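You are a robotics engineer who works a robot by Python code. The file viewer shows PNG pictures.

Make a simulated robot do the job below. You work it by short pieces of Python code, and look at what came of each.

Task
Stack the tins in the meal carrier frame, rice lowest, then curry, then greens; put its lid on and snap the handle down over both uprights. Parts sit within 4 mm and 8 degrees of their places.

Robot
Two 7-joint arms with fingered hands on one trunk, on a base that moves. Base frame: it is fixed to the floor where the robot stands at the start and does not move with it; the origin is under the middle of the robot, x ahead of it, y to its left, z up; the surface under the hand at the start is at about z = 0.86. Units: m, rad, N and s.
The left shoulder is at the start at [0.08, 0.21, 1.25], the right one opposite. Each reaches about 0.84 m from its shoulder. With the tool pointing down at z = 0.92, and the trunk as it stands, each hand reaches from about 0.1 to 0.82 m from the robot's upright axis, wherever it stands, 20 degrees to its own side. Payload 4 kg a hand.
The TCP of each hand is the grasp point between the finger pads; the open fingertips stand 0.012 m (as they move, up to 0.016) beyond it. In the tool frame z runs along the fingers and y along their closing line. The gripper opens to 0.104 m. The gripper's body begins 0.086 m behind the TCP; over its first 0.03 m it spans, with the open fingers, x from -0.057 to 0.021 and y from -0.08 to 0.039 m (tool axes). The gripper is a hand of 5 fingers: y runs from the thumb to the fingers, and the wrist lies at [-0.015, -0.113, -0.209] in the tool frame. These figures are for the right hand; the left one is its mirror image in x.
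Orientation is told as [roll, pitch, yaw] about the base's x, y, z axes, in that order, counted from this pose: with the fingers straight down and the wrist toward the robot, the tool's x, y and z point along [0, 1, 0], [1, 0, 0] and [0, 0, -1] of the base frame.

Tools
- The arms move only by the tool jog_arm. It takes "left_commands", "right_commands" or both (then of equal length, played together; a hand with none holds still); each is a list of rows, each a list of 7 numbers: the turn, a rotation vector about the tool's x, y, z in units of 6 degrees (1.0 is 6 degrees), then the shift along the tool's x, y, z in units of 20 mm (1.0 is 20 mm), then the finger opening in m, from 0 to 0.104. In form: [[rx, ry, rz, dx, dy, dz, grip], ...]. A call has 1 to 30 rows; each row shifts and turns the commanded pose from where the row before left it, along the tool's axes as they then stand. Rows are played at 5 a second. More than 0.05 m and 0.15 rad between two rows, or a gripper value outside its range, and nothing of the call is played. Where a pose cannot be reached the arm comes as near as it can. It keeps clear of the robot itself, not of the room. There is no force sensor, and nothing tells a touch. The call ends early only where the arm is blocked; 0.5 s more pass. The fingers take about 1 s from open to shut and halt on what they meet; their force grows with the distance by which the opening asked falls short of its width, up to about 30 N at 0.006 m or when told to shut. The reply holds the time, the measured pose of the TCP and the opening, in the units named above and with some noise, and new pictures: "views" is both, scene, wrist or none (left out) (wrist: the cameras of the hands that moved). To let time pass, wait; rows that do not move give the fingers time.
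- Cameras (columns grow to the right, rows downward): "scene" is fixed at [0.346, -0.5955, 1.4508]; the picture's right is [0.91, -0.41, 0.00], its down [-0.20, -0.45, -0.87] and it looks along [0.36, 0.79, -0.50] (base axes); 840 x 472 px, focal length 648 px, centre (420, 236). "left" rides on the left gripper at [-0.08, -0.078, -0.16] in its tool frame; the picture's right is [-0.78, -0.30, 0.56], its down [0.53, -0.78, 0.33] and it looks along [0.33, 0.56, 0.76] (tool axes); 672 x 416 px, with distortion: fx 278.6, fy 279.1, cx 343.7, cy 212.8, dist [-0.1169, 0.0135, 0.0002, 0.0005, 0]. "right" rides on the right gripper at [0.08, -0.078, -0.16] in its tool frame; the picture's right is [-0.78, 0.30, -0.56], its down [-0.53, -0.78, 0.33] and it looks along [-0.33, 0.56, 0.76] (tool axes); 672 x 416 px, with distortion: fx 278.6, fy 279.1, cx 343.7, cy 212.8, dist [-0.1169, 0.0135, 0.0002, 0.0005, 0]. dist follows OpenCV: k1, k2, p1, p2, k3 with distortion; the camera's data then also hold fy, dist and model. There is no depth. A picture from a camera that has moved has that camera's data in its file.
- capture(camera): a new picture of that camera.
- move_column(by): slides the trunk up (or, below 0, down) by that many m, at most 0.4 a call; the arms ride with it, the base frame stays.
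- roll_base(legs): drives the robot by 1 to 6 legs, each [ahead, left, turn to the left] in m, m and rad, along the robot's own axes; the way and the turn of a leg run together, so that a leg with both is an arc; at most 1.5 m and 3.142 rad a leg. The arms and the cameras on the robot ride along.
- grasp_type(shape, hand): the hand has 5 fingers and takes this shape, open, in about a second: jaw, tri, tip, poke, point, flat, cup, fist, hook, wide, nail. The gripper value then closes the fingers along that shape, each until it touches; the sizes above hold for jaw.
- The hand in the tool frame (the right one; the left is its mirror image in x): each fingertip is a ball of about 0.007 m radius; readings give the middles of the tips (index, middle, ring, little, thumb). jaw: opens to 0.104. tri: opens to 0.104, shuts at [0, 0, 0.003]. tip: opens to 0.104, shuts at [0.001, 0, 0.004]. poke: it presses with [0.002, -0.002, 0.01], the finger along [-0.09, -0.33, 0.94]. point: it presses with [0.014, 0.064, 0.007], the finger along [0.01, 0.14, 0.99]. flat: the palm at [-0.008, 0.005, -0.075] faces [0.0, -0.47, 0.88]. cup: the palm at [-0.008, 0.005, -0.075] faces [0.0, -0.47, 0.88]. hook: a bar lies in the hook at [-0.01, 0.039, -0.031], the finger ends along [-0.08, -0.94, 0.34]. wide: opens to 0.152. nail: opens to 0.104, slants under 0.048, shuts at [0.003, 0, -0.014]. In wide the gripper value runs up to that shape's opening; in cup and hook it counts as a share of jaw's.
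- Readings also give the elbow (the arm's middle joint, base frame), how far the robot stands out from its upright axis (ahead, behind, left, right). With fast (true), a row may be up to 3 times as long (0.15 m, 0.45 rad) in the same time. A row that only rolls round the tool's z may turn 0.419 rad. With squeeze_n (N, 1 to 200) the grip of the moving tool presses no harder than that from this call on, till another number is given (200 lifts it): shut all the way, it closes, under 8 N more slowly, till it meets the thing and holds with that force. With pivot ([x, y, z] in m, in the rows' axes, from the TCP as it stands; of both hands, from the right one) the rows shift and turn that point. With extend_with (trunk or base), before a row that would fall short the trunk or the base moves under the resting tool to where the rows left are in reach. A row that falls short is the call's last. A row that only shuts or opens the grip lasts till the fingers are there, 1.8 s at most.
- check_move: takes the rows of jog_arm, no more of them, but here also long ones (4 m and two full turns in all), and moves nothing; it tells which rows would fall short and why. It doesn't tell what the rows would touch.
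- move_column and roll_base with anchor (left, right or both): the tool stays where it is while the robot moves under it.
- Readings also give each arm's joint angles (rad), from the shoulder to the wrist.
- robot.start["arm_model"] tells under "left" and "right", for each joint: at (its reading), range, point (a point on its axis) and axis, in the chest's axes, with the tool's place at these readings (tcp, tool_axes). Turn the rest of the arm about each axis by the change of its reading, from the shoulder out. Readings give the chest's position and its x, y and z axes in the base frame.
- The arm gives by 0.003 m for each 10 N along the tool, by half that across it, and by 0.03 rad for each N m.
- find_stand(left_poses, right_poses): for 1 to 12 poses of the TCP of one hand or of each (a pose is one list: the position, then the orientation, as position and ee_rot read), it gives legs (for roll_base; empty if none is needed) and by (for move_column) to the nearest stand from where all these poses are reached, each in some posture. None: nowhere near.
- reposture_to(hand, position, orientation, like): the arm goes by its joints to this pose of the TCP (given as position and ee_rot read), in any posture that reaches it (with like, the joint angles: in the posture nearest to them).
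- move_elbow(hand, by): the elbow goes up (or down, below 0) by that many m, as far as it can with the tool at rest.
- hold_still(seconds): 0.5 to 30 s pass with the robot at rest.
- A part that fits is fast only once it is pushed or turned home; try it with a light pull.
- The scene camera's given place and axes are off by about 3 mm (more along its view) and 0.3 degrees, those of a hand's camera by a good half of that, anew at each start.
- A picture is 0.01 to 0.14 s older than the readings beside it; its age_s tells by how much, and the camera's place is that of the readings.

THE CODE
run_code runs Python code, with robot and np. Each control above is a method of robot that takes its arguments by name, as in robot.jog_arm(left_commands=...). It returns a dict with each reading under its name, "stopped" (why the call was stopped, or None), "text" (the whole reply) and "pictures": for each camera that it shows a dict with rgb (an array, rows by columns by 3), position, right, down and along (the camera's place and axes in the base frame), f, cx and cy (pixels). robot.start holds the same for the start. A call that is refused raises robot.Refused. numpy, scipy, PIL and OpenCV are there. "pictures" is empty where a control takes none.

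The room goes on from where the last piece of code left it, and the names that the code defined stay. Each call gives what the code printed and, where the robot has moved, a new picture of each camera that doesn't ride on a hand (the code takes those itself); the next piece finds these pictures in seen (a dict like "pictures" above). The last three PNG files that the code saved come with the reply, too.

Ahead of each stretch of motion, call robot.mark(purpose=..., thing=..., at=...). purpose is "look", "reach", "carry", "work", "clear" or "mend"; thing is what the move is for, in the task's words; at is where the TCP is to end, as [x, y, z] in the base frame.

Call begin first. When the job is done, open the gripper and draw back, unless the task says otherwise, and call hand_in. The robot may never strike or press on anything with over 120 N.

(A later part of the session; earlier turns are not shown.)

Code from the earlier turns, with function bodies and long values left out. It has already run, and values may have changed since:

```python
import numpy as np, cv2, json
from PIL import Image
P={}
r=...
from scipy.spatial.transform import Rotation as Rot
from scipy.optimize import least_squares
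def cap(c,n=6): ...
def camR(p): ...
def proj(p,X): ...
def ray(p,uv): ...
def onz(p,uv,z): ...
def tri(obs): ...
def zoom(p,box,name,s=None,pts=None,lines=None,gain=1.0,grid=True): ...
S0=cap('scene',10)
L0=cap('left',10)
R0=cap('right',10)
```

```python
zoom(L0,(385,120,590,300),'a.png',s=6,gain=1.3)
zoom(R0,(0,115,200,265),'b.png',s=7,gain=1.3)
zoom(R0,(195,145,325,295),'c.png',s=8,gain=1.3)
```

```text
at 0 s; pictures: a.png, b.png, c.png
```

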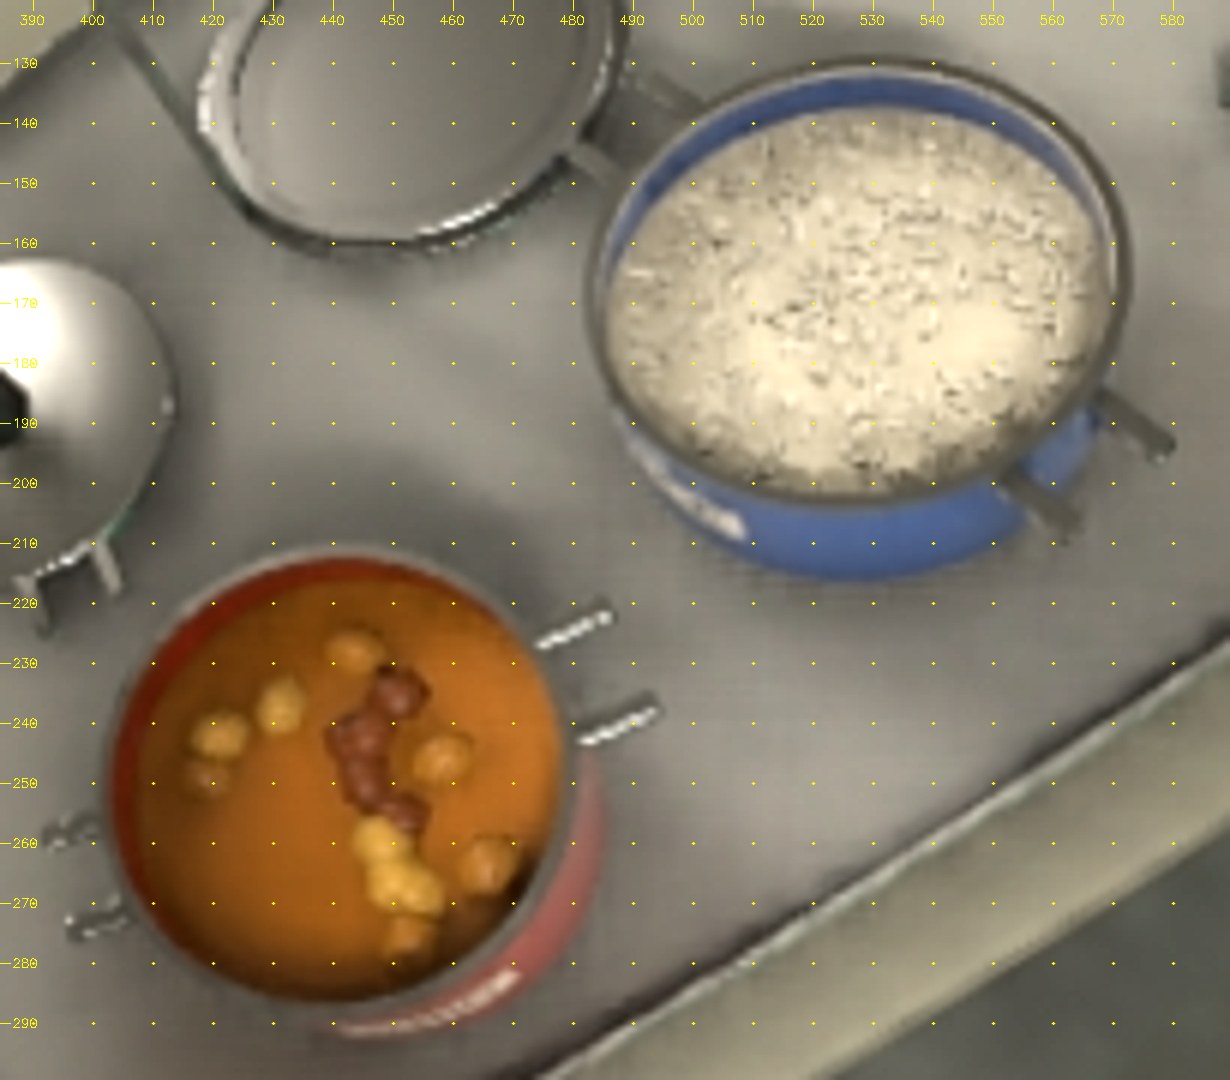

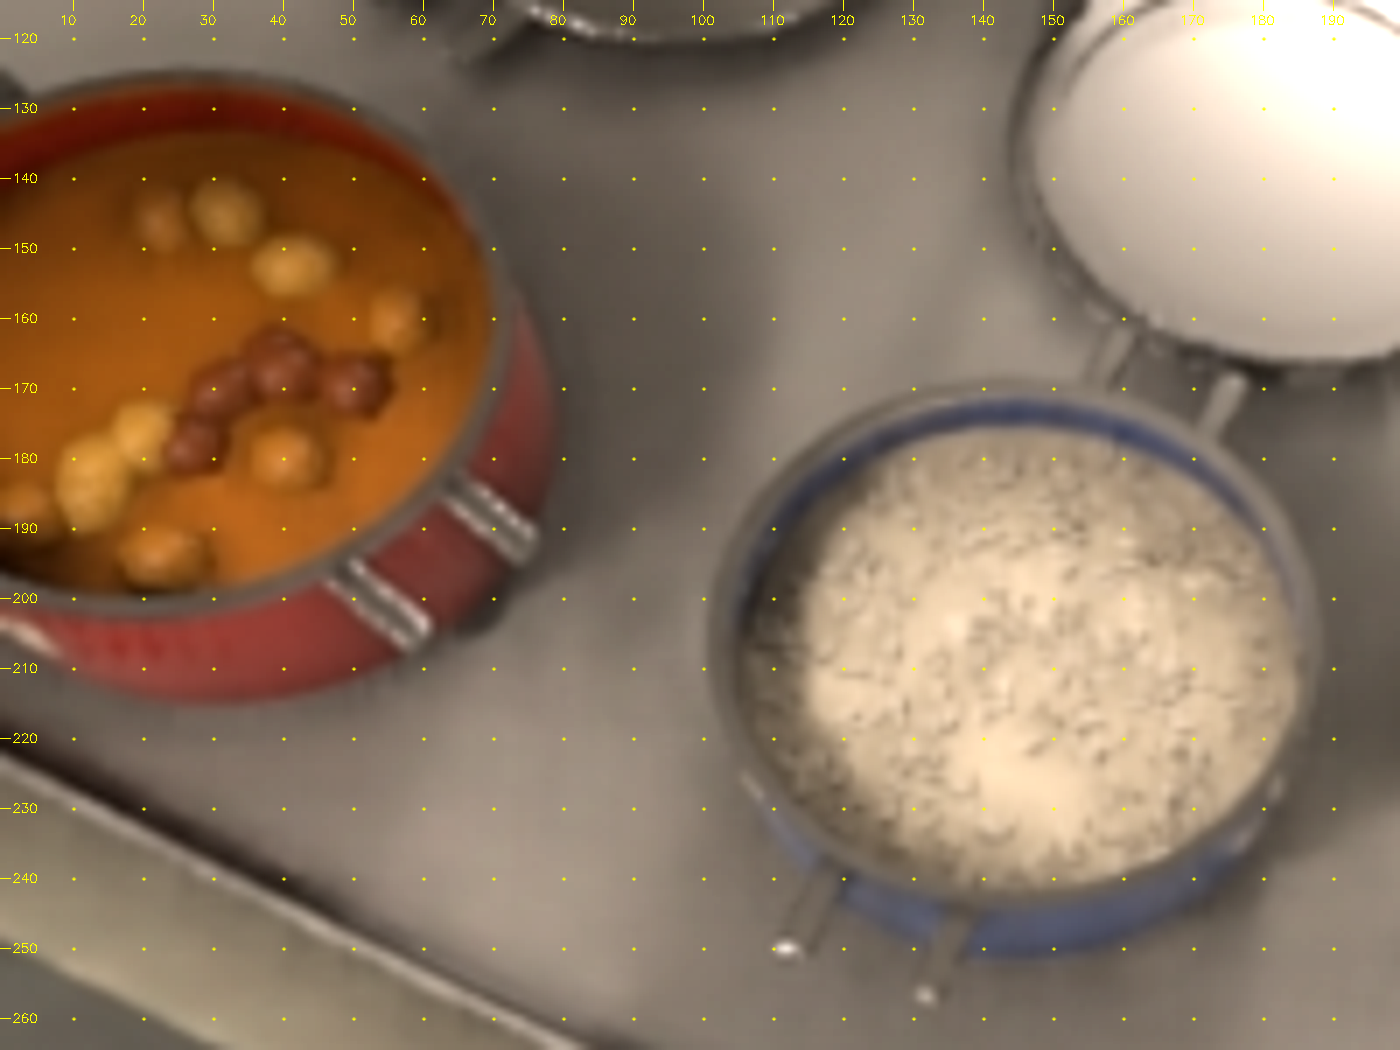

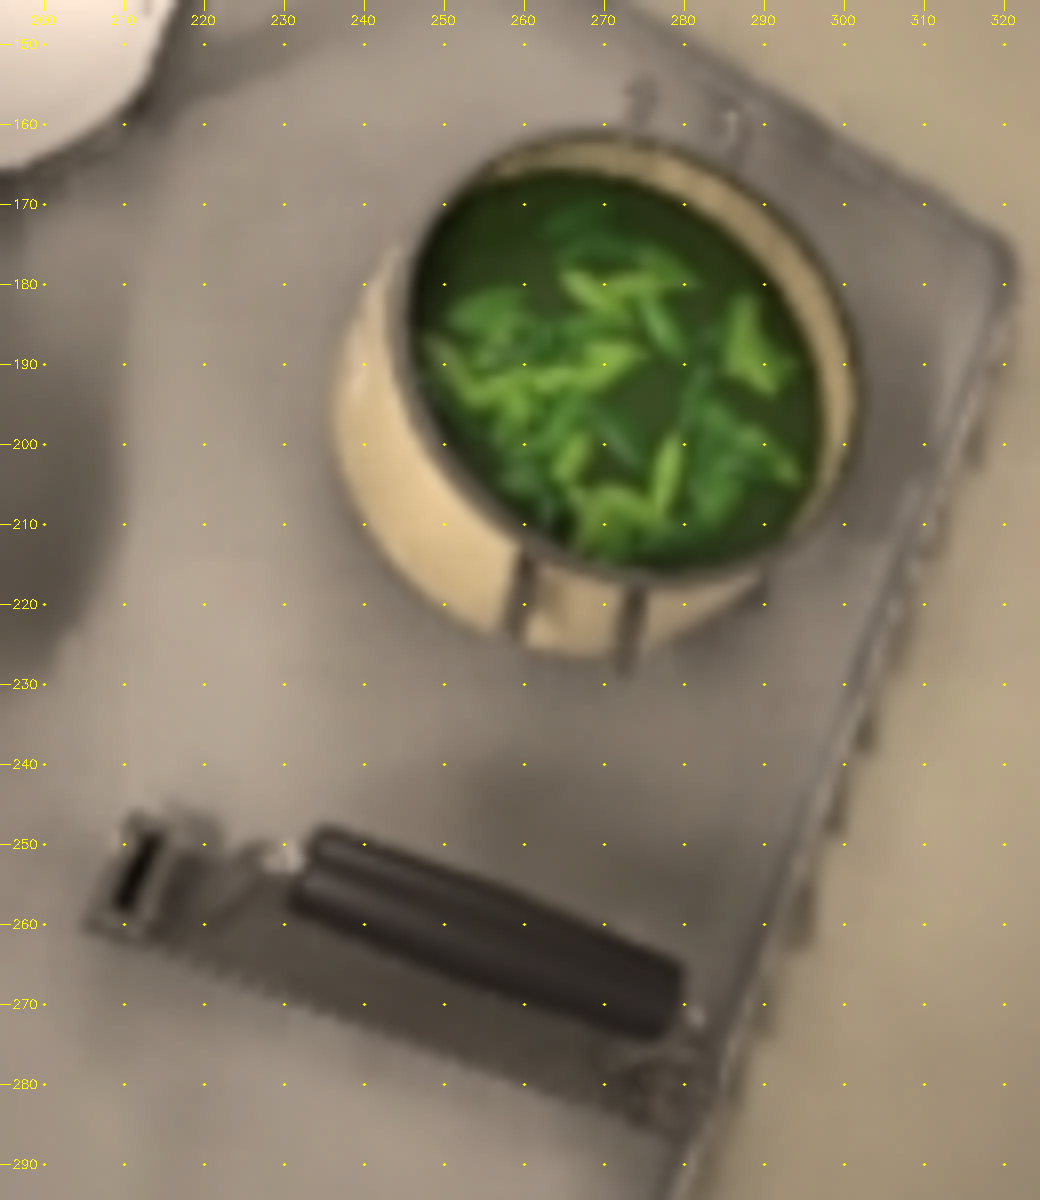

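```python
obs={
'upR':{'S':(481.7,204.8),'L':(447.8,9),'R':(245.5,78.5)},
'upL':{'L':(370.5,76),'R':(158.5,22.3)},
'knob':{'S':(398.8,246.7),'L':(379.7,185),'R':(93,83.2)},
'rA':{'S':(317.6,336),'L':(563.2,207),'R':(112.4,250.9)},
'rB':{'S':(326.6,345.5),'L':(579.2,194.5),'R':(132.1,257.4)},
'rC':{'S':(408,300.4),'L':(479.2,144.5),'R':(160.9,160.9)},
'rD':{'S':(418.5,308.2),'L':(490.3,133.2),'R':(175.5,167.6)},
'cE':{'S':(309.5,299.5),'L':(494.2,237.8),'R':(59.8,205.6)},
'cF':{'S':(326.2,297),'L':(486.5,221.7),'R':(74.9,192.8)},
'cG':{'S':(297.2,248.9),'L':(395.8,274.5)},
'cH':{'S':(312.4,247.2),'L':(392,259.8)},
'gI':{'S':(462.6,376),'L':(587,74.3),'R':(258.5,225.1)},
'gJ':{'S':(476.8,386.4),'L':(597.2,61.8),'R':(272.6,228.9)},
'gK':{'S':(541.6,329.9),'L':(501.8,44.9),'R':(274.9,154.2)},
'gM':{'S':(556,338.6),'L':(512.4,35.1),'R':(286.8,158)},
'lN':{'S':(355.9,263.1),'L':(392.1,225.1),'R':(52.5,113.7)},
'lO':{'S':(360.5,270.9),'L':(403.9,218.1),'R':(64.8,123.3)},
'lP':{'L':(367.5,165.1),'R':(122.8,69.2)},
'lQ':{'S':(441.4,255.4),'L':(377.5,157.9),'R':(133.2,75.8)},
'hL':{'S':(397.6,393.3),'L':(598.5,133.6),'R':(212,253.2)},
'hR':{'S':(455.8,456.6),'L':(663.2,77.4)},
}
def adj(p,d):
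    q=dict(p); R=camR(p)
    q['position']=p['position']+R.T@d[:3]
    R2=Rot.from_rotvec(d[3:6]).as_matrix().T@R
    q['right'],q['down'],q['along']=R2
    return q
C0={'S':S0,'L':L0,'R':R0}
names=list(obs)
X0=np.array([tri([(C0[c],np.array(uv)) for c,uv in obs[n].items()])[0] for n in names])
sig={'S':np.array([.003,.003,.005,.005,.005,.005]),'L':np.array([.0018,.0018,.003,.0035,.0035,.0035]),'R':np.array([.0018,.0018,.003,.0035,.0035,.0035])}
def res(x):
    r=[];cams={}
    for i,c in enumerate('SLR'):
        d=x[6*i:6*i+6]; cams[c]=adj(C0[c],d); r+=list(d/sig[c])
    X=x[18:].reshape(-1,3)
    for n,Xi in zip(names,X):
        for c,uv in obs[n].items(): r+=list((proj(cams[c],Xi)[0]-uv)/0.5)
    return np.array(r)
s=least_squares(res,np.r_[np.zeros(18),X0.ravel()],x_scale=0.001)
np.set_printoptions(precision=4,suppress=True,linewidth=150)
print(s.x[:18].reshape(3,6), np.sqrt(np.mean(s.fun[18:]**2))*.5)
D0={c:s.x[6*i:6*i+6] for i,c in enumerate('SLR')}
XX=dict(zip(names,s.x[18:].reshape(-1,3)))
for n in names: print(n,XX[n])
def two(a,b,c,d):
    m1=(XX[a]+XX[b])/2;m2=(XX[c]+XX[d])/2;v=m2-m1
    print('centre',(m1+m2)/2,'len',np.linalg.norm(v),'ang',np.degrees(np.arctan2(v[1],v[0])),'gap',np.linalg.norm(XX[a]-XX[b]),np.linalg.norm(XX[c]-XX[d]))
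two('rA','rB','rC','rD');two('cE','cF','cG','cH');two('gI','gJ','gK','gM');two('lN','lO','lP','lQ');two('upR','upR','upL','upL');two('hR','hR','hL','hL')
```

```text
[[ 0.002   0.0003  0.0032  0.0029  0.0044 -0.0035]
 [-0.0011 -0.0001 -0.0006 -0.0016  0.002  -0.0006]
 [-0.      0.0014  0.0002 -0.0011  0.0002  0.0005]] 0.3616068831970074
upR [0.7391 0.0637 1.0658]
upL [0.7311 0.1851 1.0643]
knob [0.7089 0.279  0.8931]
rA [0.5115 0.0842 0.9085]
rB [0.5158 0.0601 0.9081]
rC [0.6547 0.1125 0.9063]
rD [0.6603 0.09   0.9055]
cE [0.5247 0.1717 0.9065]
cF [0.5486 0.1684 0.9064]
cG [0.5449 0.3128 0.9104]
cH [0.5687 0.3094 0.9093]
gI [ 0.6503 -0.0639  0.9078]
gJ [ 0.6573 -0.0875  0.9083]
gK [ 0.7918 -0.0248  0.9067]
gM [ 0.7982 -0.0488  0.9071]
lN [0.6385 0.2958 0.8693]
lO [0.6379 0.2722 0.8678]
lP [0.7853 0.2878 0.8644]
lQ [0.7829 0.2632 0.8676]
hL [ 0.5806 -0.0264  0.8751]
hR [ 0.5983 -0.1476  0.8764]
centre [0.5855 0.0867 0.9071] len 0.14678001201668914 ang 11.45171369134141 gap 0.0245683316301559 0.02322465320510247
centre [0.5467 0.2406 0.9082] len 0.14253310327513977 ang 81.87151986204351 gap 0.024087228741762026 0.0240118348164072
centre [ 0.7244 -0.0563  0.9075] len 0.14641336465257973 ang 15.417073459107002 gap 0.024629961005192436 0.024766701763479462
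centre [0.7111 0.2798 0.8673] len 0.1460956303628283 ang -3.3304204549893033 gap 0.023627137959304035 0.02496099334980962
centre [0.7351 0.1244 1.0651] len 0.12168081245773173 ang 93.77722596500193 gap 0.0 0.0
centre [ 0.5895 -0.087   0.8757] len 0.12254367796161188 ang 98.30458544190891 gap 0.0 0.0
at 0 s; pictures: none, as the robot has not moved
```

```python
CA={c:adj(C0[c],D0[c]) for c in 'SLR'}
def circ(c,r,z=None,n=72,Rm=None):
    t=np.linspace(0,2*np.pi,n+1); c=np.array(c,float)
    if z is not None: c=np.array([c[0],c[1],z])
    Q=np.stack([r*np.cos(t),r*np.sin(t),0*t],1)
    if Rm is not None: Q=Q@Rm.T
    return c+Q
def fitcirc(ob,x0,fix=None):
    # ob: list of (cam,[uv..]); x=[cx,cy,z,r]
    def f(x):
        r=[]
        for p,uvs in ob:
            Cc=proj(p,circ(x[:3],x[3],n=360))
            for uv in uvs:
                d=np.linalg.norm(Cc[:-1]-uv,axis=1); i=d.argmin(); t=Cc[i+1]-Cc[i-1 if i>0 else -2]; t/=np.linalg.norm(t)
                e=np.array(uv)-Cc[i]; r.append(e[0]*t[1]-e[1]*t[0])
        if fix:
            for k,v in fix.items(): r.append((x[k]-v)*1e4)
        return np.array(r)
    s=least_squares(f,x0,x_scale=.001,diff_step=1e-4); return s.x,np.sqrt(np.mean(s.fun**2))
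def Z(x0,y0,s,l): return [(x0+a/s-.5,y0+b/s-.5) for a,b in l]
# outer rim silhouettes
print('rice',fitcirc([(CA['S'],Z(265,240,8,[(512,655),(850,442),(1160,625),(830,852),(620,800),(1080,770),(640,497),(1060,490)])),
 (CA['L'],Z(385,120,6,[(585,300),(870,55),(1132,262),(850,506),(680,465),(1050,435),(700,105),(1050,112)])),
 (CA['R'],Z(0,115,7,[(705,630),(1010,378),(1322,640),(1030,908),(800,460),(1230,460)]))],[.5855,.0867,.909,.056]))
print('curry',fitcirc([(CA['S'],Z(265,240,8,[(74,265),(400,88),(663,220),(320,408),(560,350),(150,365),(200,125),(570,122)])),
 (CA['L'],Z(385,120,6,[(103,790),(345,545),(575,750),(330,1012)])),
 (CA['R'],Z(0,115,7,[(190,70),(508,300),(150,618),(400,535)]))],[.5467,.2406,.909,.056]))
print('greens',fitcirc([(CA['S'],Z(380,320,8,[(702,255),(1010,62),(1410,305),(1100,520),(850,470),(1330,450),(800,108),(1270,130)])),
 (CA['L'],Z(495,15,8,[(110,340),(480,80),(743,230),(370,517),(620,450),(250,155)])),
 (CA['R'],Z(195,145,8,[(392,310),(600,128),(866,395),(670,588),(480,515),(790,215)]))],[.7244,-.0563,.909,.056]))
print('riceB',fitcirc([(CA['S'],Z(265,240,8,[(840,1066),(620,1012),(1060,1005),(720,1052),(960,1050)])),
 (CA['L'],Z(385,120,6,[(855,579),(740,555),(970,555)])),
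 (CA['R'],Z(0,115,7,[(1030,958),(900,935),(1170,920)]))],[.5855,.0867,.865,.054],fix={0:.5855,1:.0867}))
print('greensB',fitcirc([(CA['S'],Z(380,320,8,[(1090,745),(850,690),(1300,680),(740,600)])),
 (CA['L'],Z(495,15,8,[(400,675),(220,630),(620,610)])),
 (CA['R'],Z(195,145,8,[(333,420),(580,656),(400,570)]))],[.7244,-.0563,.865,.054],fix={0:.7244,1:-.0563}))
print('base inner',fitcirc([(CA['S'],Z(345,190,7,[(527,800),(745,668),(1003,815),(790,968),(600,705),(900,695)])),
 (CA['L'],Z(345,0,5,[(394,670),(570,528),(692,630),(460,570)])),
 (CA['R'],Z(40,10,6,[(830,612),(1045,790),(680,700),(970,665)]))],[.735,.124,.87,.05]))
print('base outer',fitcirc([(CA['S'],Z(345,190,7,[(476,805),(745,652),(1058,825),(560,695)])),
 (CA['L'],Z(345,0,5,[(364,690),(575,511),(724,620),(440,560)])),
 (CA['R'],Z(40,10,6,[(830,588),(1075,770),(625,750),(1000,650)]))],[.735,.124,.87,.058]))
print('lid',fitcirc([(CA['S'],Z(345,190,7,[(154,490),(385,368),(390,612),(540,565),(240,395),(530,398)])),
 (CA['L'],Z(345,0,5,[(71,990),(235,815),(348,925),(175,1093)])),
 (CA['R'],Z(40,10,6,[(102,500),(310,345),(552,510),(340,668)]))],[.711,.28,.87,.055]))
print('knob',fitcirc([(CA['S'],Z(345,190,7,[(333,400),(427,398),(380,376),(380,422)])),
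 (CA['R'],Z(40,10,6,[(274,443),(370,443),(320,408),(322,477)]))],[.709,.279,.893,.01]))
```

```text
rice (array([0.5847, 0.0859, 0.9124, 0.0556]), np.float64(0.46401324913261066))
curry (array([0.5469, 0.2401, 0.9129, 0.0553]), np.float64(0.5645719596312595))
greens (array([ 0.7237, -0.0562,  0.9113,  0.0558]), np.float64(0.46522855262602925))
riceB (array([0.5855, 0.0867, 0.8644, 0.0555]), np.float64(0.31103051004763715))
greensB (array([ 0.7244, -0.0563,  0.8656,  0.056 ]), np.float64(0.33718694884087874))
base inner (array([0.7355, 0.1237, 0.8669, 0.053 ]), np.float64(0.6558842021476304))
base outer (array([0.7362, 0.1246, 0.8651, 0.0635]), np.float64(0.22824323869405275))
lid (array([0.7091, 0.2785, 0.8705, 0.0555]), np.float64(0.36882005392576056))
knob (array([0.7093, 0.2788, 0.8939, 0.0114]), np.float64(0.15656343463745298))
at 0 s; pictures: none, as the robot has not moved
```

```python
print('table edge',[onz(CA['S'],uv,.858) for uv in [(195,208),(250,330),(325,470)]])
print('table edge L',[onz(CA['L'],uv,.858) for uv in [(296,414),(500,290),(671,187)]])
print('legs',onz(CA['S'],(265,470),0.0),onz(CA['S'],(250,355),0.2))
for z in (0.2,0.3,0.35):
    print('base front',z,onz(CA['L'],(650,331),z),onz(CA['L'],(585,365),z),onz(CA['R'],(88,368),z),onz(CA['R'],(150,395),z))
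d=np.radians
def pose(x,y,z,yaw): return [x,y,z,0,0,d(yaw)]
place=[pose(.735,.124,.893,3.8),pose(.735,.124,1.11,3.8)]
print(robot.find_stand(left_poses=[pose(.547,.24,.89,-8),pose(.709,.279,.885,-60),pose(.735,.124,1.09,37)]+place,
  right_poses=[pose(.585,.086,.89,101.5),pose(.724,-.056,.89,105.4),pose(.59,-.087,.92,8)]+place)['text'])
print(robot.find_stand(left_poses=[pose(.585,.086,.89,-78.5),pose(.547,.24,.89,-8),pose(.709,.279,.885,-60),pose(.735,.124,1.09,37)]+place,
  right_poses=[pose(.724,-.056,.89,105.4),pose(.59,-.087,.92,8),pose(.735,.124,.99,3.8),place[1]])['text'])
zoom(S0,(200,30,480,250),'a.png',s=5,gain=1.6)
zoom(S0,(0,150,420,472),'b.png',s=3,gain=1.6)
```

```text
table edge [array([0.4204, 0.6399, 0.858 ]), array([0.4393, 0.2009, 0.858 ]), array([ 0.4638, -0.0896,  0.858 ])]
table edge L [array([0.4173, 0.6084, 0.858 ]), array([0.4701, 0.2011, 0.858 ]), array([ 0.4755, -0.0492,  0.858 ])]
legs [0.4795 0.7105 0.    ] [0.5155 0.9665 0.2   ]
base front 0.2 [ 0.2521 -0.0918  0.2   ] [0.2457 0.1129 0.2   ] [0.2577 0.1015 0.2   ] [ 0.2566 -0.1034  0.2   ]
base front 0.3 [ 0.2671 -0.066   0.3   ] [0.2613 0.1199 0.3   ] [0.2751 0.0916 0.3   ] [ 0.2741 -0.0953  0.3   ]
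base front 0.35 [ 0.2746 -0.0531  0.35  ] [0.2691 0.1235 0.35  ] [0.2838 0.0867 0.35  ] [ 0.2829 -0.0912  0.35  ]
legs: [[0.225, 0.0, 0.0]]
by: 0.0
legs: [[0.3, -0.075, 0.0]]
by: 0.0
at 0 s; pictures: scene, a.png, b.png
```

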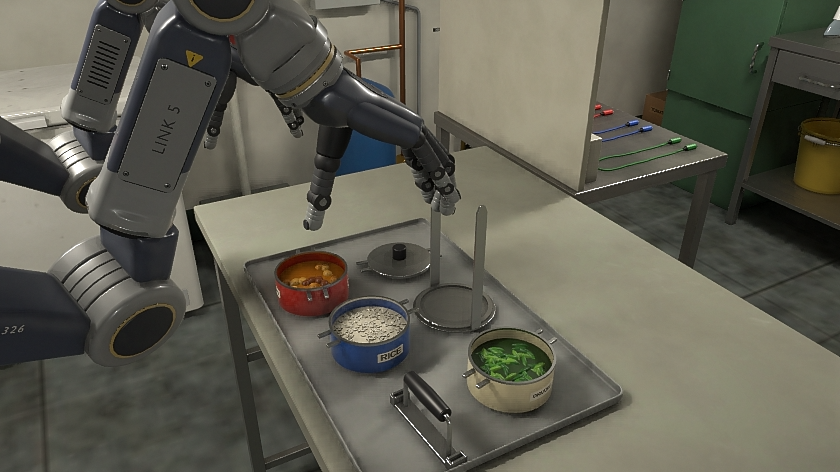

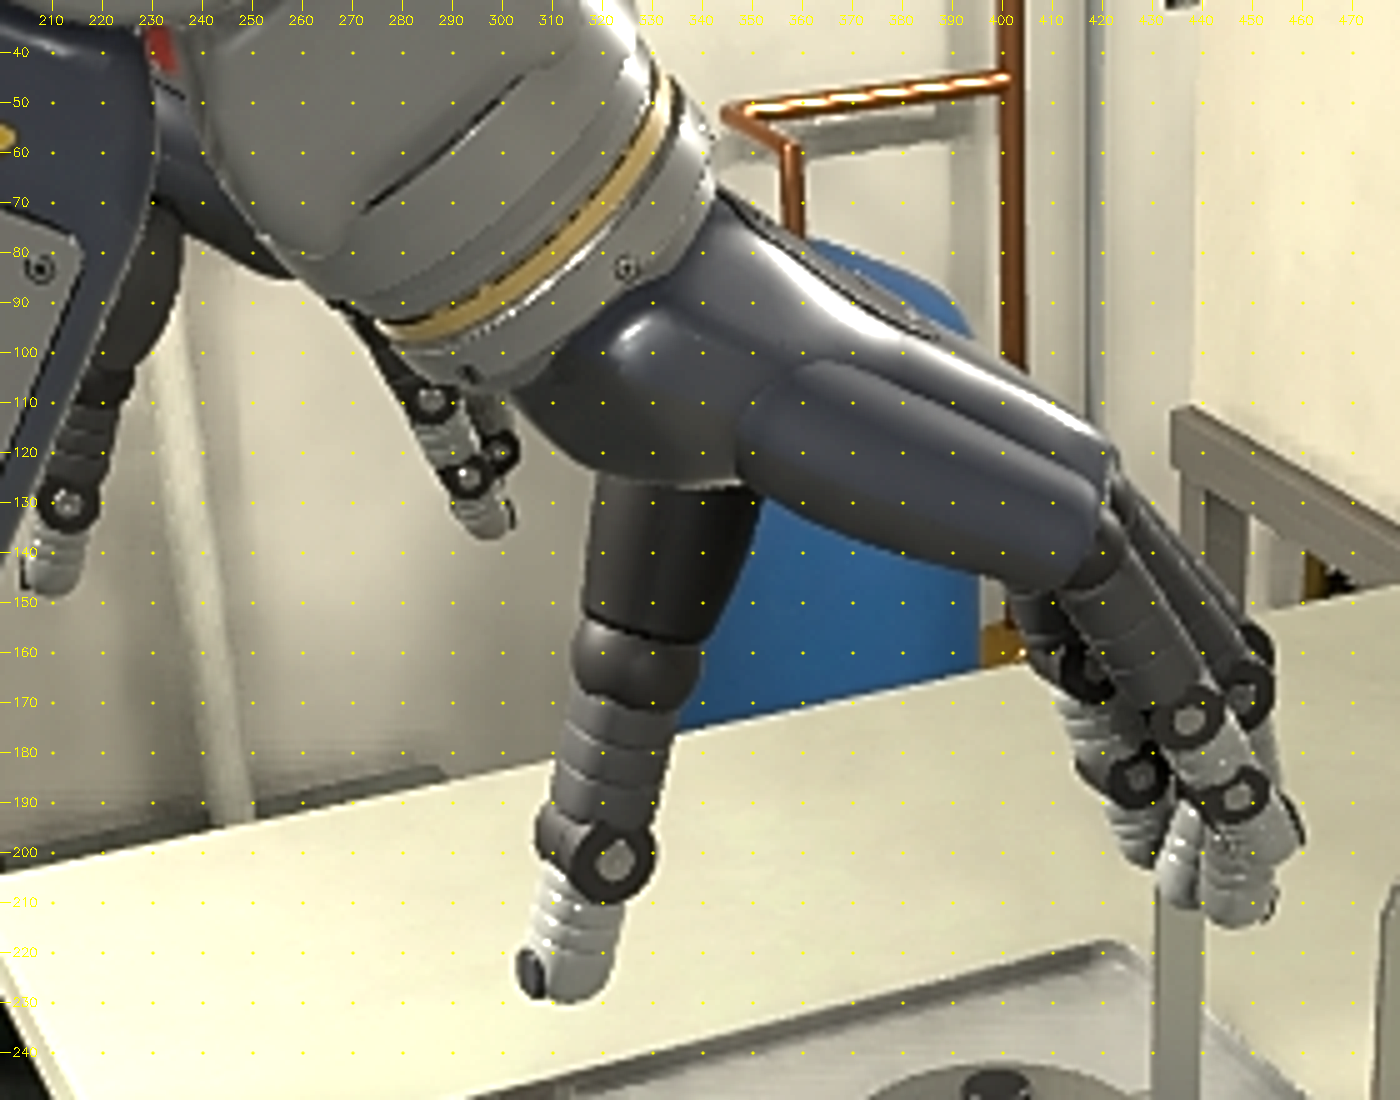

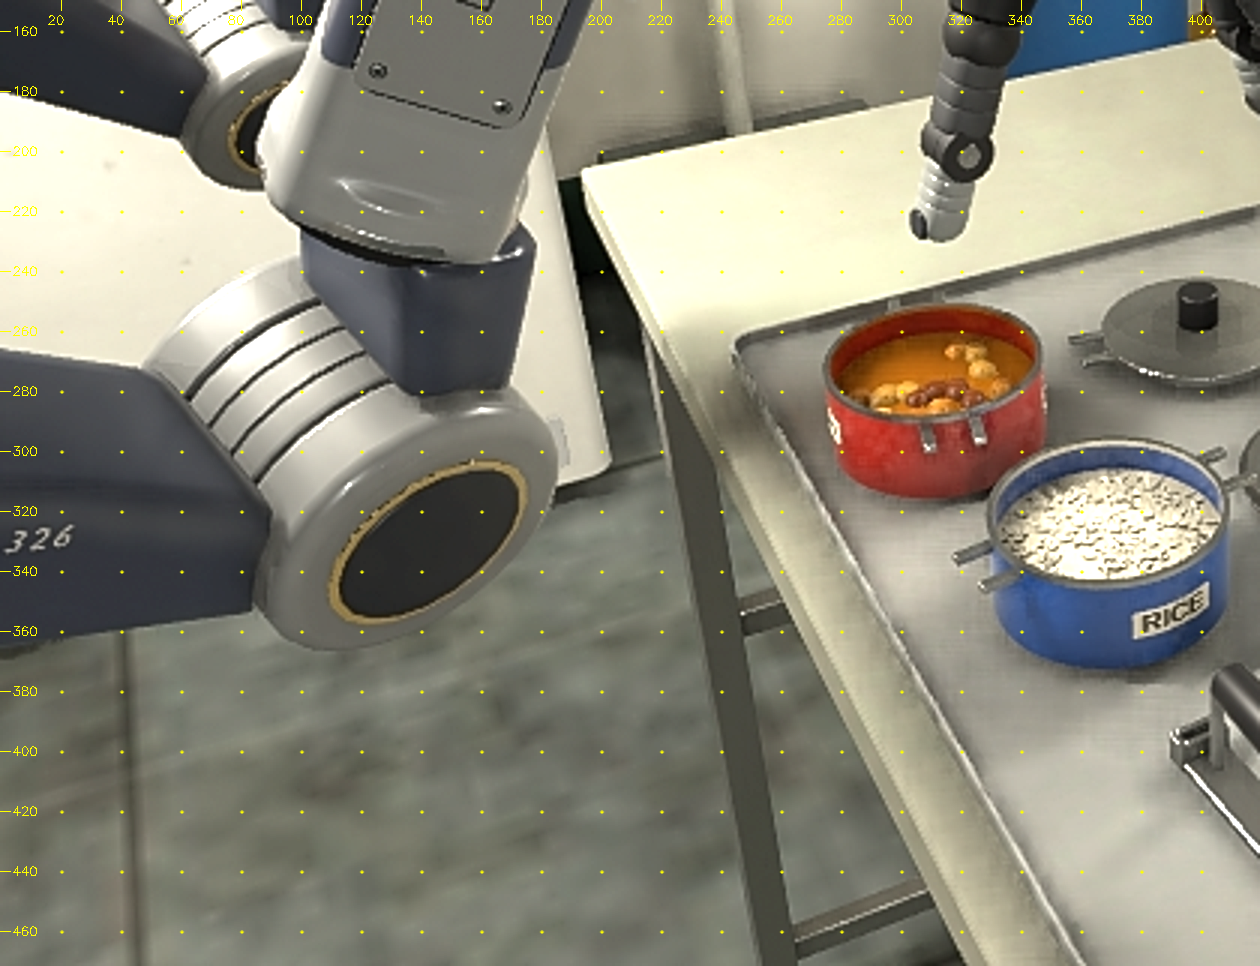

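```python
AM=robot.start['arm_model']
RB=np.array([[0,1,0],[1,0,0],[0,0,-1]],float).T
def Rtool(rpy): return Rot.from_euler('xyz',rpy).as_matrix()@RB
def Ryaw(deg): return Rtool([0,0,np.radians(deg)])
def fk(h,q,allp=False):
    m=AM[h]; R=np.eye(3); t=np.zeros(3); pts=[]
    for i in range(7):
        a=np.array(m['axis'][i]); a=a/np.linalg.norm(a); p=np.array(m['point'][i])
        pts.append(R@p+t)
        Ri=Rot.from_rotvec(a*(q[i]-m['at'][i])).as_matrix()
        t=R@(p-Ri@p)+t; R=R@Ri
    out=(R@np.array(m['tcp'])+t, R@np.array(m['tool_axes']).T)
    return out+(np.array(pts),) if allp else out
def ik(h,p,R,stand,q0=None,w=0.002):
    # stand: x,y,heading,chest z
    Rs=Rot.from_euler('z',stand[2]).as_matrix(); c=np.array([stand[0],stand[1],stand[3]])+Rs@[.0042,0,0]
    pl=Rs.T@(np.array(p)-c); Rl=Rs.T@R
    m=AM[h]; lo,hi=np.array(m['range']).T
    q0=np.clip(np.array(m['at']) if q0 is None else q0,lo+1e-3,hi-1e-3)
    def f(q):
        a,b=fk(h,q); return np.r_[(a-pl),0.2*Rot.from_matrix(b@Rl.T).as_rotvec(),w*(q-q0)]
    s=least_squares(f,q0,bounds=(lo,hi),max_nfev=60)
    e=np.linalg.norm(s.fun[:6]); pts=fk(h,s.x,True)[2]
    return s.x,e,Rs@pts[3]+c
jobs={'right':[('rice',(.585,.086,.89),101.5),('riceup',(.6,.09,1.11),60),('over',(.735,.124,1.11),3.8),('down',(.735,.124,.893),3.8),('greens',(.724,-.056,.89),105.4),('greensup',(.72,-.056,1.11),90),('handle',(.59,-.087,.92),8),('hover',(.735,.124,1.13),3.8)],
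'left':[('rice',(.585,.086,.89),-78.5),('curry',(.547,.24,.89),-8),('curryup',(.56,.23,1.11),-8),('over',(.735,.124,1.11),3.8),('down',(.735,.124,.893),3.8),('lid',(.709,.279,.885),-3-0),('lid',(.709,.279,.885),-80),('lidover',(.735,.124,1.09),17),('greens',(.724,-.056,.89),-74.6)]}
for st in [(0.16,0.0,0,1.25),(0.2,0.05,0,1.25),(0.2,0.05,0,1.33),(0.22,0.05,0,1.3)]:
    print(st)
    for h in jobs:
        for n,p,y in jobs[h]:
            q,e,el=ik(h,p,Ryaw(y),st); print('  ',h,n,y,'err %.4f'%e,np.round(q,2),'elbow',np.round(el,2))
```

```text
(0.16, 0.0, 0, 1.25)
   right rice 101.5 err 0.0000 [-0.79  0.63  0.53  1.31  0.34 -1.76 -1.35] elbow [ 0.35 -0.09  1.  ]
   right riceup 60 err 0.0001 [-0.75  0.95  0.26  1.65  0.1  -2.01 -0.44] elbow [ 0.41 -0.05  1.06]
   right over 3.8 err 0.0000 [-0.85  1.21  0.33  1.05 -0.63 -1.61  0.34] elbow [ 0.42 -0.    1.13]
   right down 3.8 err 0.0000 [-0.86  0.83  0.38  0.95 -0.59 -1.17  0.53] elbow [ 0.37 -0.05  1.03]
   right greens 105.4 err 0.0001 [-0.3   1.    0.64  0.69  0.09 -1.8  -1.84] elbow [ 0.47 -0.13  1.08]
   right greensup 90 err 0.0001 [-0.04  1.19 -0.09  1.04  0.82 -2.01 -1.05] elbow [ 0.51 -0.2   1.12]
   right handle 8 err 0.0001 [-0.73  0.12  0.38  2.03 -0.16 -1.51  0.15] elbow [ 0.25 -0.19  0.95]
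   right hover 3.8 err 0.0000 [-0.84  1.25  0.32  1.03 -0.64 -1.63  0.33] elbow [0.42 0.   1.14]
   left rice -78.5 err 0.0000 [ 0.64  0.41 -0.85  1.69  0.89 -1.6  -0.96] elbow [0.32 0.28 0.97]
   left curry -8 err 0.0001 [ 0.68 -0.14 -0.34  2.13  0.25 -1.42 -0.46] elbow [0.19 0.18 0.96]
   left curryup -8 err 0.0000 [ 0.95  0.98 -0.76  2.24  0.95 -2.01  0.49] elbow [0.37 0.41 1.07]
   left over 3.8 err 0.0000 [ 0.28  1.1  -0.69  1.58  0.41 -1.85  0.61] elbow [0.49 0.29 1.1 ]
   left down 3.8 err 0.0000 [ 0.39  0.61 -0.87  1.48  0.12 -1.33  0.59] elbow [0.38 0.28 1.  ]
   left lid -3 err 0.0000 [ 0.78  0.47 -0.72  1.56  0.36 -1.27 -0.06] elbow [0.32 0.3  0.98]
   left lid -80 err 0.0001 [ 0.61  0.86 -0.52  0.9   1.04 -1.68 -1.53] elbow [0.41 0.34 1.04]
   left lidover 17 err 0.0000 [ 0.23  1.07 -0.73  1.56  0.26 -1.91  0.82] elbow [0.49 0.28 1.09]
   left greens -74.6 err 0.0001 [-0.01  0.87 -0.66  0.96  0.95 -1.23 -0.81] elbow [0.46 0.22 1.04]
(0.2, 0.05, 0, 1.25)
   right rice 101.5 err 0.0000 [-0.77  0.44  0.51  1.56  0.45 -1.86 -1.33] elbow [ 0.36 -0.08  0.97]
   right riceup 60 err 0.0001 [-0.17  0.89 -0.38  1.89  0.68 -2.01 -0.02] elbow [ 0.5  -0.13  1.05]
   right over 3.8 err 0.0000 [-0.87  1.07  0.33  1.38 -0.62 -1.76  0.22] elbow [0.44 0.04 1.09]
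   right down 3.8 err 0.0000 [-0.91  0.62  0.4   1.29 -0.51 -1.28  0.44] elbow [ 0.37 -0.03  1.  ]
   right greens 105.4 err 0.0001 [-0.28  0.84  0.59  0.98  0.18 -1.97 -1.88] elbow [ 0.48 -0.09  1.04]
   right greensup 90 err 0.0001 [ 0.24  1.12 -0.38  1.27  1.17 -2.01 -0.91] elbow [ 0.53 -0.23  1.1 ]
   right handle 8 err 0.0001 [-0.57 -0.07  0.34  2.2  -0.04 -1.49  0.09] elbow [ 0.24 -0.18  0.95]
   right hover 3.8 err 0.0000 [-0.86  1.12  0.32  1.36 -0.63 -1.79  0.21] elbow [0.45 0.04 1.1 ]
   left rice -78.5 err 0.0001 [ 0.6   0.3  -0.95  1.82  0.78 -1.57 -0.83] elbow [0.34 0.32 0.96]
   left curry -8 err 0.0001 [ 0.46 -0.35 -0.3   2.27  0.11 -1.32 -0.34] elbow [0.17 0.21 0.98]
   left curryup -8 err 0.0000 [ 0.91  1.14 -0.9   2.39  1.07 -2.01  0.86] elbow [0.43 0.48 1.11]
   left over 3.8 err 0.0000 [ 0.17  1.09 -0.73  1.68  0.37 -1.96  0.75] elbow [0.53 0.32 1.1 ]
   left down 3.8 err 0.0000 [ 0.32  0.55 -0.95  1.59  0.03 -1.42  0.74] elbow [0.42 0.32 0.99]
   left lid -3 err 0.0000 [ 0.75  0.31 -0.75  1.75  0.22 -1.32  0.01] elbow [0.33 0.32 0.96]
   left lid -80 err 0.0001 [ 0.66  0.69 -0.61  1.21  1.03 -1.69 -1.36] elbow [0.42 0.38 1.01]
   left lidover 17 err 0.0000 [ 0.17  1.1  -0.85  1.65  0.32 -2.01  1.02] elbow [0.54 0.32 1.1 ]
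   left greens -74.6 err 0.0001 [-0.07  0.83 -0.74  1.07  0.9  -1.19 -0.63] elbow [0.49 0.26 1.04]
(0.2, 0.05, 0, 1.33)
   right rice 101.5 err 0.0001 [-0.76  0.34  0.5   1.39  0.48 -1.63 -1.44] elbow [ 0.34 -0.1   1.04]
   right riceup 60 err 0.0000 [-0.88  0.63  0.48  1.92  0.1  -1.96 -0.58] elbow [ 0.38 -0.03  1.08]
   right over 3.8 err 0.0000 [-0.89  0.87  0.37  1.41 -0.57 -1.6   0.29] elbow [0.41 0.01 1.12]
   right down 3.8 err 0.0000 [-0.89  0.55  0.41  1.12 -0.52 -1.06  0.54] elbow [ 0.36 -0.05  1.07]
   right greens 105.4 err 0.0001 [-0.25  0.79  0.64  0.78  0.14 -1.76 -1.99] elbow [ 0.47 -0.1   1.11]
   right greensup 90 err 0.0001 [ 0.12  0.9  -0.17  1.29  0.89 -2.01 -1.11] elbow [ 0.5  -0.19  1.13]
   right handle 8 err 0.0001 [-0.52 -0.23  0.26  2.02 -0.04 -1.16  0.16] elbow [ 0.2  -0.2   1.04]
   right hover 3.8 err 0.0000 [-0.89  0.92  0.36  1.41 -0.58 -1.64  0.27] elbow [0.42 0.02 1.13]
   left rice -78.5 err 0.0001 [ 0.57  0.14 -0.86  1.64  0.67 -1.42 -1.07] elbow [0.3  0.29 1.03]
   left curry -8 err 0.0001 [ 0.42 -0.45 -0.22  2.04  0.16 -1.01 -0.43] elbow [0.15 0.2  1.07]
   left curryup -8 err 0.0000 [ 0.83  0.43 -0.89  2.44  0.37 -2.01  0.27] elbow [0.35 0.35 1.05]
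   left over 3.8 err 0.0000 [ 0.23  0.87 -0.83  1.71  0.24 -1.79  0.75] elbow [0.49 0.32 1.13]
   left down 3.8 err 0.0000 [ 0.33  0.43 -0.97  1.42 -0.07 -1.18  0.76] elbow [0.39 0.31 1.05]
   left lid -3 err 0.0000 [ 0.72  0.18 -0.69  1.57  0.17 -1.07 -0.09] elbow [0.3  0.29 1.03]
   left lid -80 err 0.0001 [ 0.64  0.63 -0.62  1.03  0.99 -1.53 -1.53] elbow [0.41 0.36 1.08]
   left lidover 17 err 0.0000 [ 0.17  0.85 -0.86  1.66  0.11 -1.85  0.97] elbow [0.49 0.31 1.12]
   left greens -74.6 err 0.0001 [-0.12  0.75 -0.72  0.88  0.91 -1.01 -0.79] elbow [0.48 0.25 1.1 ]
(0.22, 0.05, 0, 1.3)
   right rice 101.5 err 0.0001 [-0.77  0.3   0.46  1.54  0.51 -1.7  -1.35] elbow [ 0.35 -0.1   1.01]
   right riceup 60 err 0.0001 [-0.43  0.64 -0.1   1.98  0.4  -2.01 -0.23] elbow [ 0.45 -0.09  1.05]
   right over 3.8 err 0.0000 [-0.92  0.91  0.35  1.48 -0.6  -1.71  0.27] elbow [0.43 0.02 1.1 ]
   right down 3.8 err 0.0000 [-0.93  0.52  0.38  1.26 -0.5  -1.18  0.53] elbow [ 0.37 -0.05  1.03]
   right greens 105.4 err 0.0001 [-0.3   0.73  0.61  0.99  0.21 -1.89 -1.93] elbow [ 0.48 -0.09  1.07]
   right greensup 90 err 0.0001 [ 0.24  0.95 -0.34  1.39  1.07 -2.01 -0.96] elbow [ 0.53 -0.22  1.11]
   right handle 8 err 0.0001 [-0.52 -0.26  0.23  2.15 -0.05 -1.26  0.17] elbow [ 0.22 -0.2   1.02]
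   right hover 3.8 err 0.0000 [-0.91  0.96  0.34  1.47 -0.61 -1.75  0.25] elbow [0.44 0.03 1.11]
   left rice -78.5 err 0.0001 [ 0.55  0.08 -0.81  1.78  0.63 -1.52 -1.04] elbow [0.3  0.28 1.  ]
   left curry -8 err 0.0001 [ 0.4  -0.51 -0.2   2.18  0.16 -1.08 -0.43] elbow [0.15 0.2  1.05]
   left curryup -8 err 0.0000 [ 1.    0.81 -1.06  2.5   0.76 -2.01  0.68] elbow [0.4  0.45 1.09]
   left over 3.8 err 0.0000 [ 0.22  0.92 -0.8   1.79  0.28 -1.91  0.77] elbow [0.52 0.32 1.11]
   left down 3.8 err 0.0000 [ 0.37  0.4  -0.99  1.56 -0.08 -1.3   0.74] elbow [0.4  0.31 1.02]
   left lid -3 err 0.0001 [ 0.72  0.13 -0.64  1.71  0.16 -1.18 -0.12] elbow [0.31 0.28 1.  ]
   left lid -80 err 0.0001 [ 0.71  0.59 -0.65  1.2   0.99 -1.62 -1.45] elbow [0.41 0.37 1.04]
   left lidover 17 err 0.0000 [ 0.16  0.89 -0.84  1.74  0.14 -1.97  0.98] elbow [0.52 0.31 1.1 ]
   left greens -74.6 err 0.0001 [-0.06  0.73 -0.79  1.06  0.87 -1.09 -0.66] elbow [0.49 0.26 1.07]
at 0 s; pictures: none, as the robot has not moved
```

```python
robot.mark(purpose='reach',thing='rice tin',at=[0.714,-0.091,1.248])
r=robot.move_column(by=0.07); print(r['stopped'])
r=robot.roll_base(legs=[[0.18,0,0]]); print(r['text'])
last=r
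print(r['pictures']['scene']['position'])
ps=[robot.capture(camera='right') for _ in range(8)]
print(ps[0].keys())
print(np.std([p['pictures']['right']['position'] for p in ps],0),np.std([p['pictures']['right']['along'] for p in ps],0))
S1=cap('scene',8); L1=cap('left',8); R1=cap('right',8)
zoom(L1,(0,0,672,416),'a.png',s=2,gain=1.3,pts=list(XX.values()),grid=False)
zoom(R1,(0,0,672,416),'b.png',s=2,gain=1.3,pts=list(XX.values()),grid=False)
```

```text
None
clock: 3.8
left_position: [0.6727, 0.2656, 1.1979]
left_ee_rot: [-0.002, 0.004, -0.006]
left_finger_gap: 0.104
left_shape: jaw
left_fingertips: [[-0.0062, 0.0584, 0.0036], [0.0108, 0.0596, 0.0036], [0.0272, 0.0595, 0.0004], [0.0428, 0.0569, -0.0189], [0.0009, -0.0599, 0.0027]]
left_joint angles: [0.681, 1.009, -0.527, 1.895, 0.646, -2.016, 0.3]
left_elbow: [0.4446, 0.371, 1.146]
right_position: [0.7142, -0.0938, 1.2472]
right_ee_rot: [-0.003, 0.005, -0.005]
right_finger_gap: 0.1036
right_shape: jaw
right_fingertips: [[0.0058, 0.0582, 0.0029], [-0.011, 0.0589, 0.0042], [-0.0282, 0.0596, 0.0007], [-0.0425, 0.0579, -0.0193], [0.0001, -0.059, 0.0015]]
right_joint angles: [-0.597, 1.175, 0.387, 1.646, -0.614, -2.019, -0.168]
right_elbow: [0.4775, -0.053, 1.1879]
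trunk travel left (down, up): [-0.695, 0.145]
robot x, y, heading: [0.1767, 0.001, -0.002]
stands out: [0.611, 0.27, 0.442, 0.298]
chest position: [0.1831, 0.0019, 1.3199]
chest axes: [[1.0, -0.0041, -0.0035], [0.0041, 1.0, -0.001], [0.0035, 0.001, 1.0]]
[ 0.346  -0.5955  1.4508]
dict_keys(['stopped', 'text', 'taken', 'pictures'])
[0. 0. 0.] [0. 0. 0.]
at 4 s; pictures: scene, a.png, b.png
```

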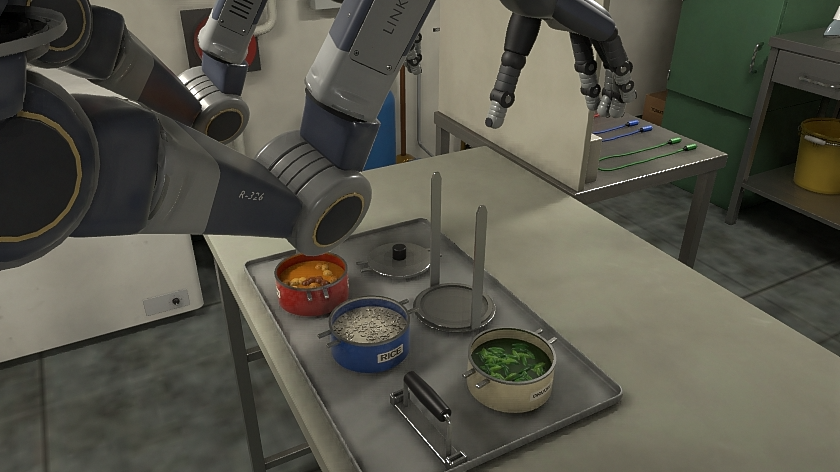

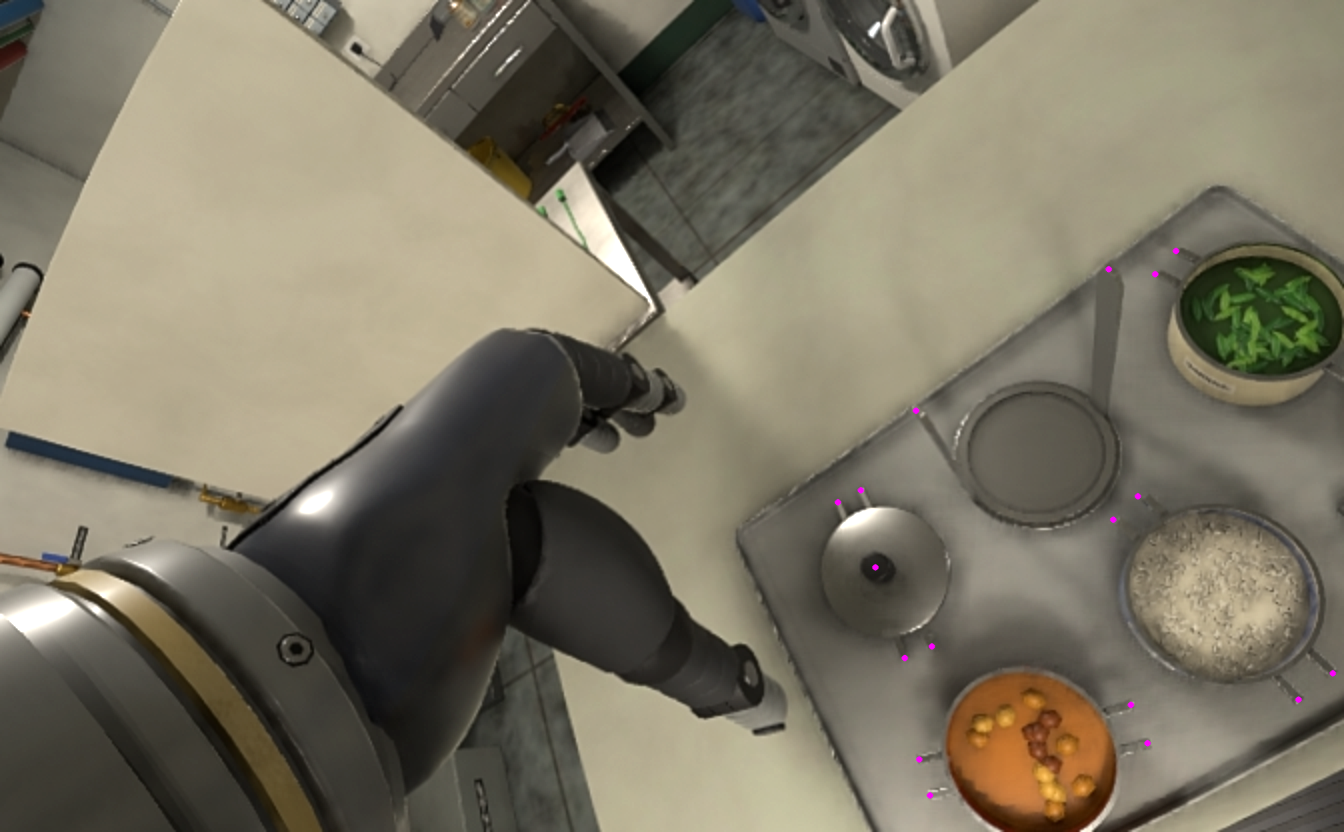

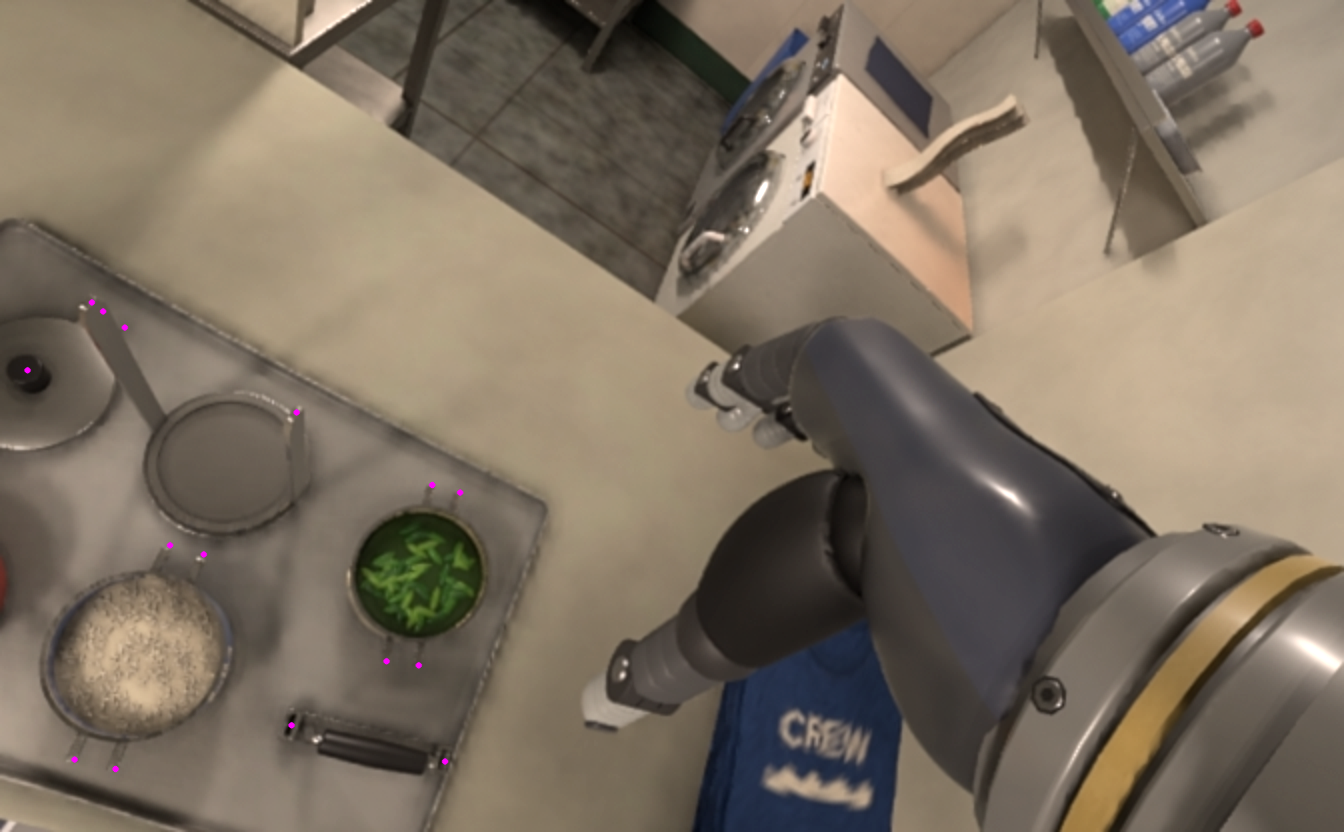

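```python
zoom(S1,(400,160,510,340),'a.png',s=7,gain=1.3)
zoom(L1,(400,120,600,340),'b.png',s=6,gain=1.5)
zoom(R1,(20,135,180,290),'c.png',s=8,gain=1.5)
```

```text
at 4 s; pictures: a.png, b.png, c.png
```

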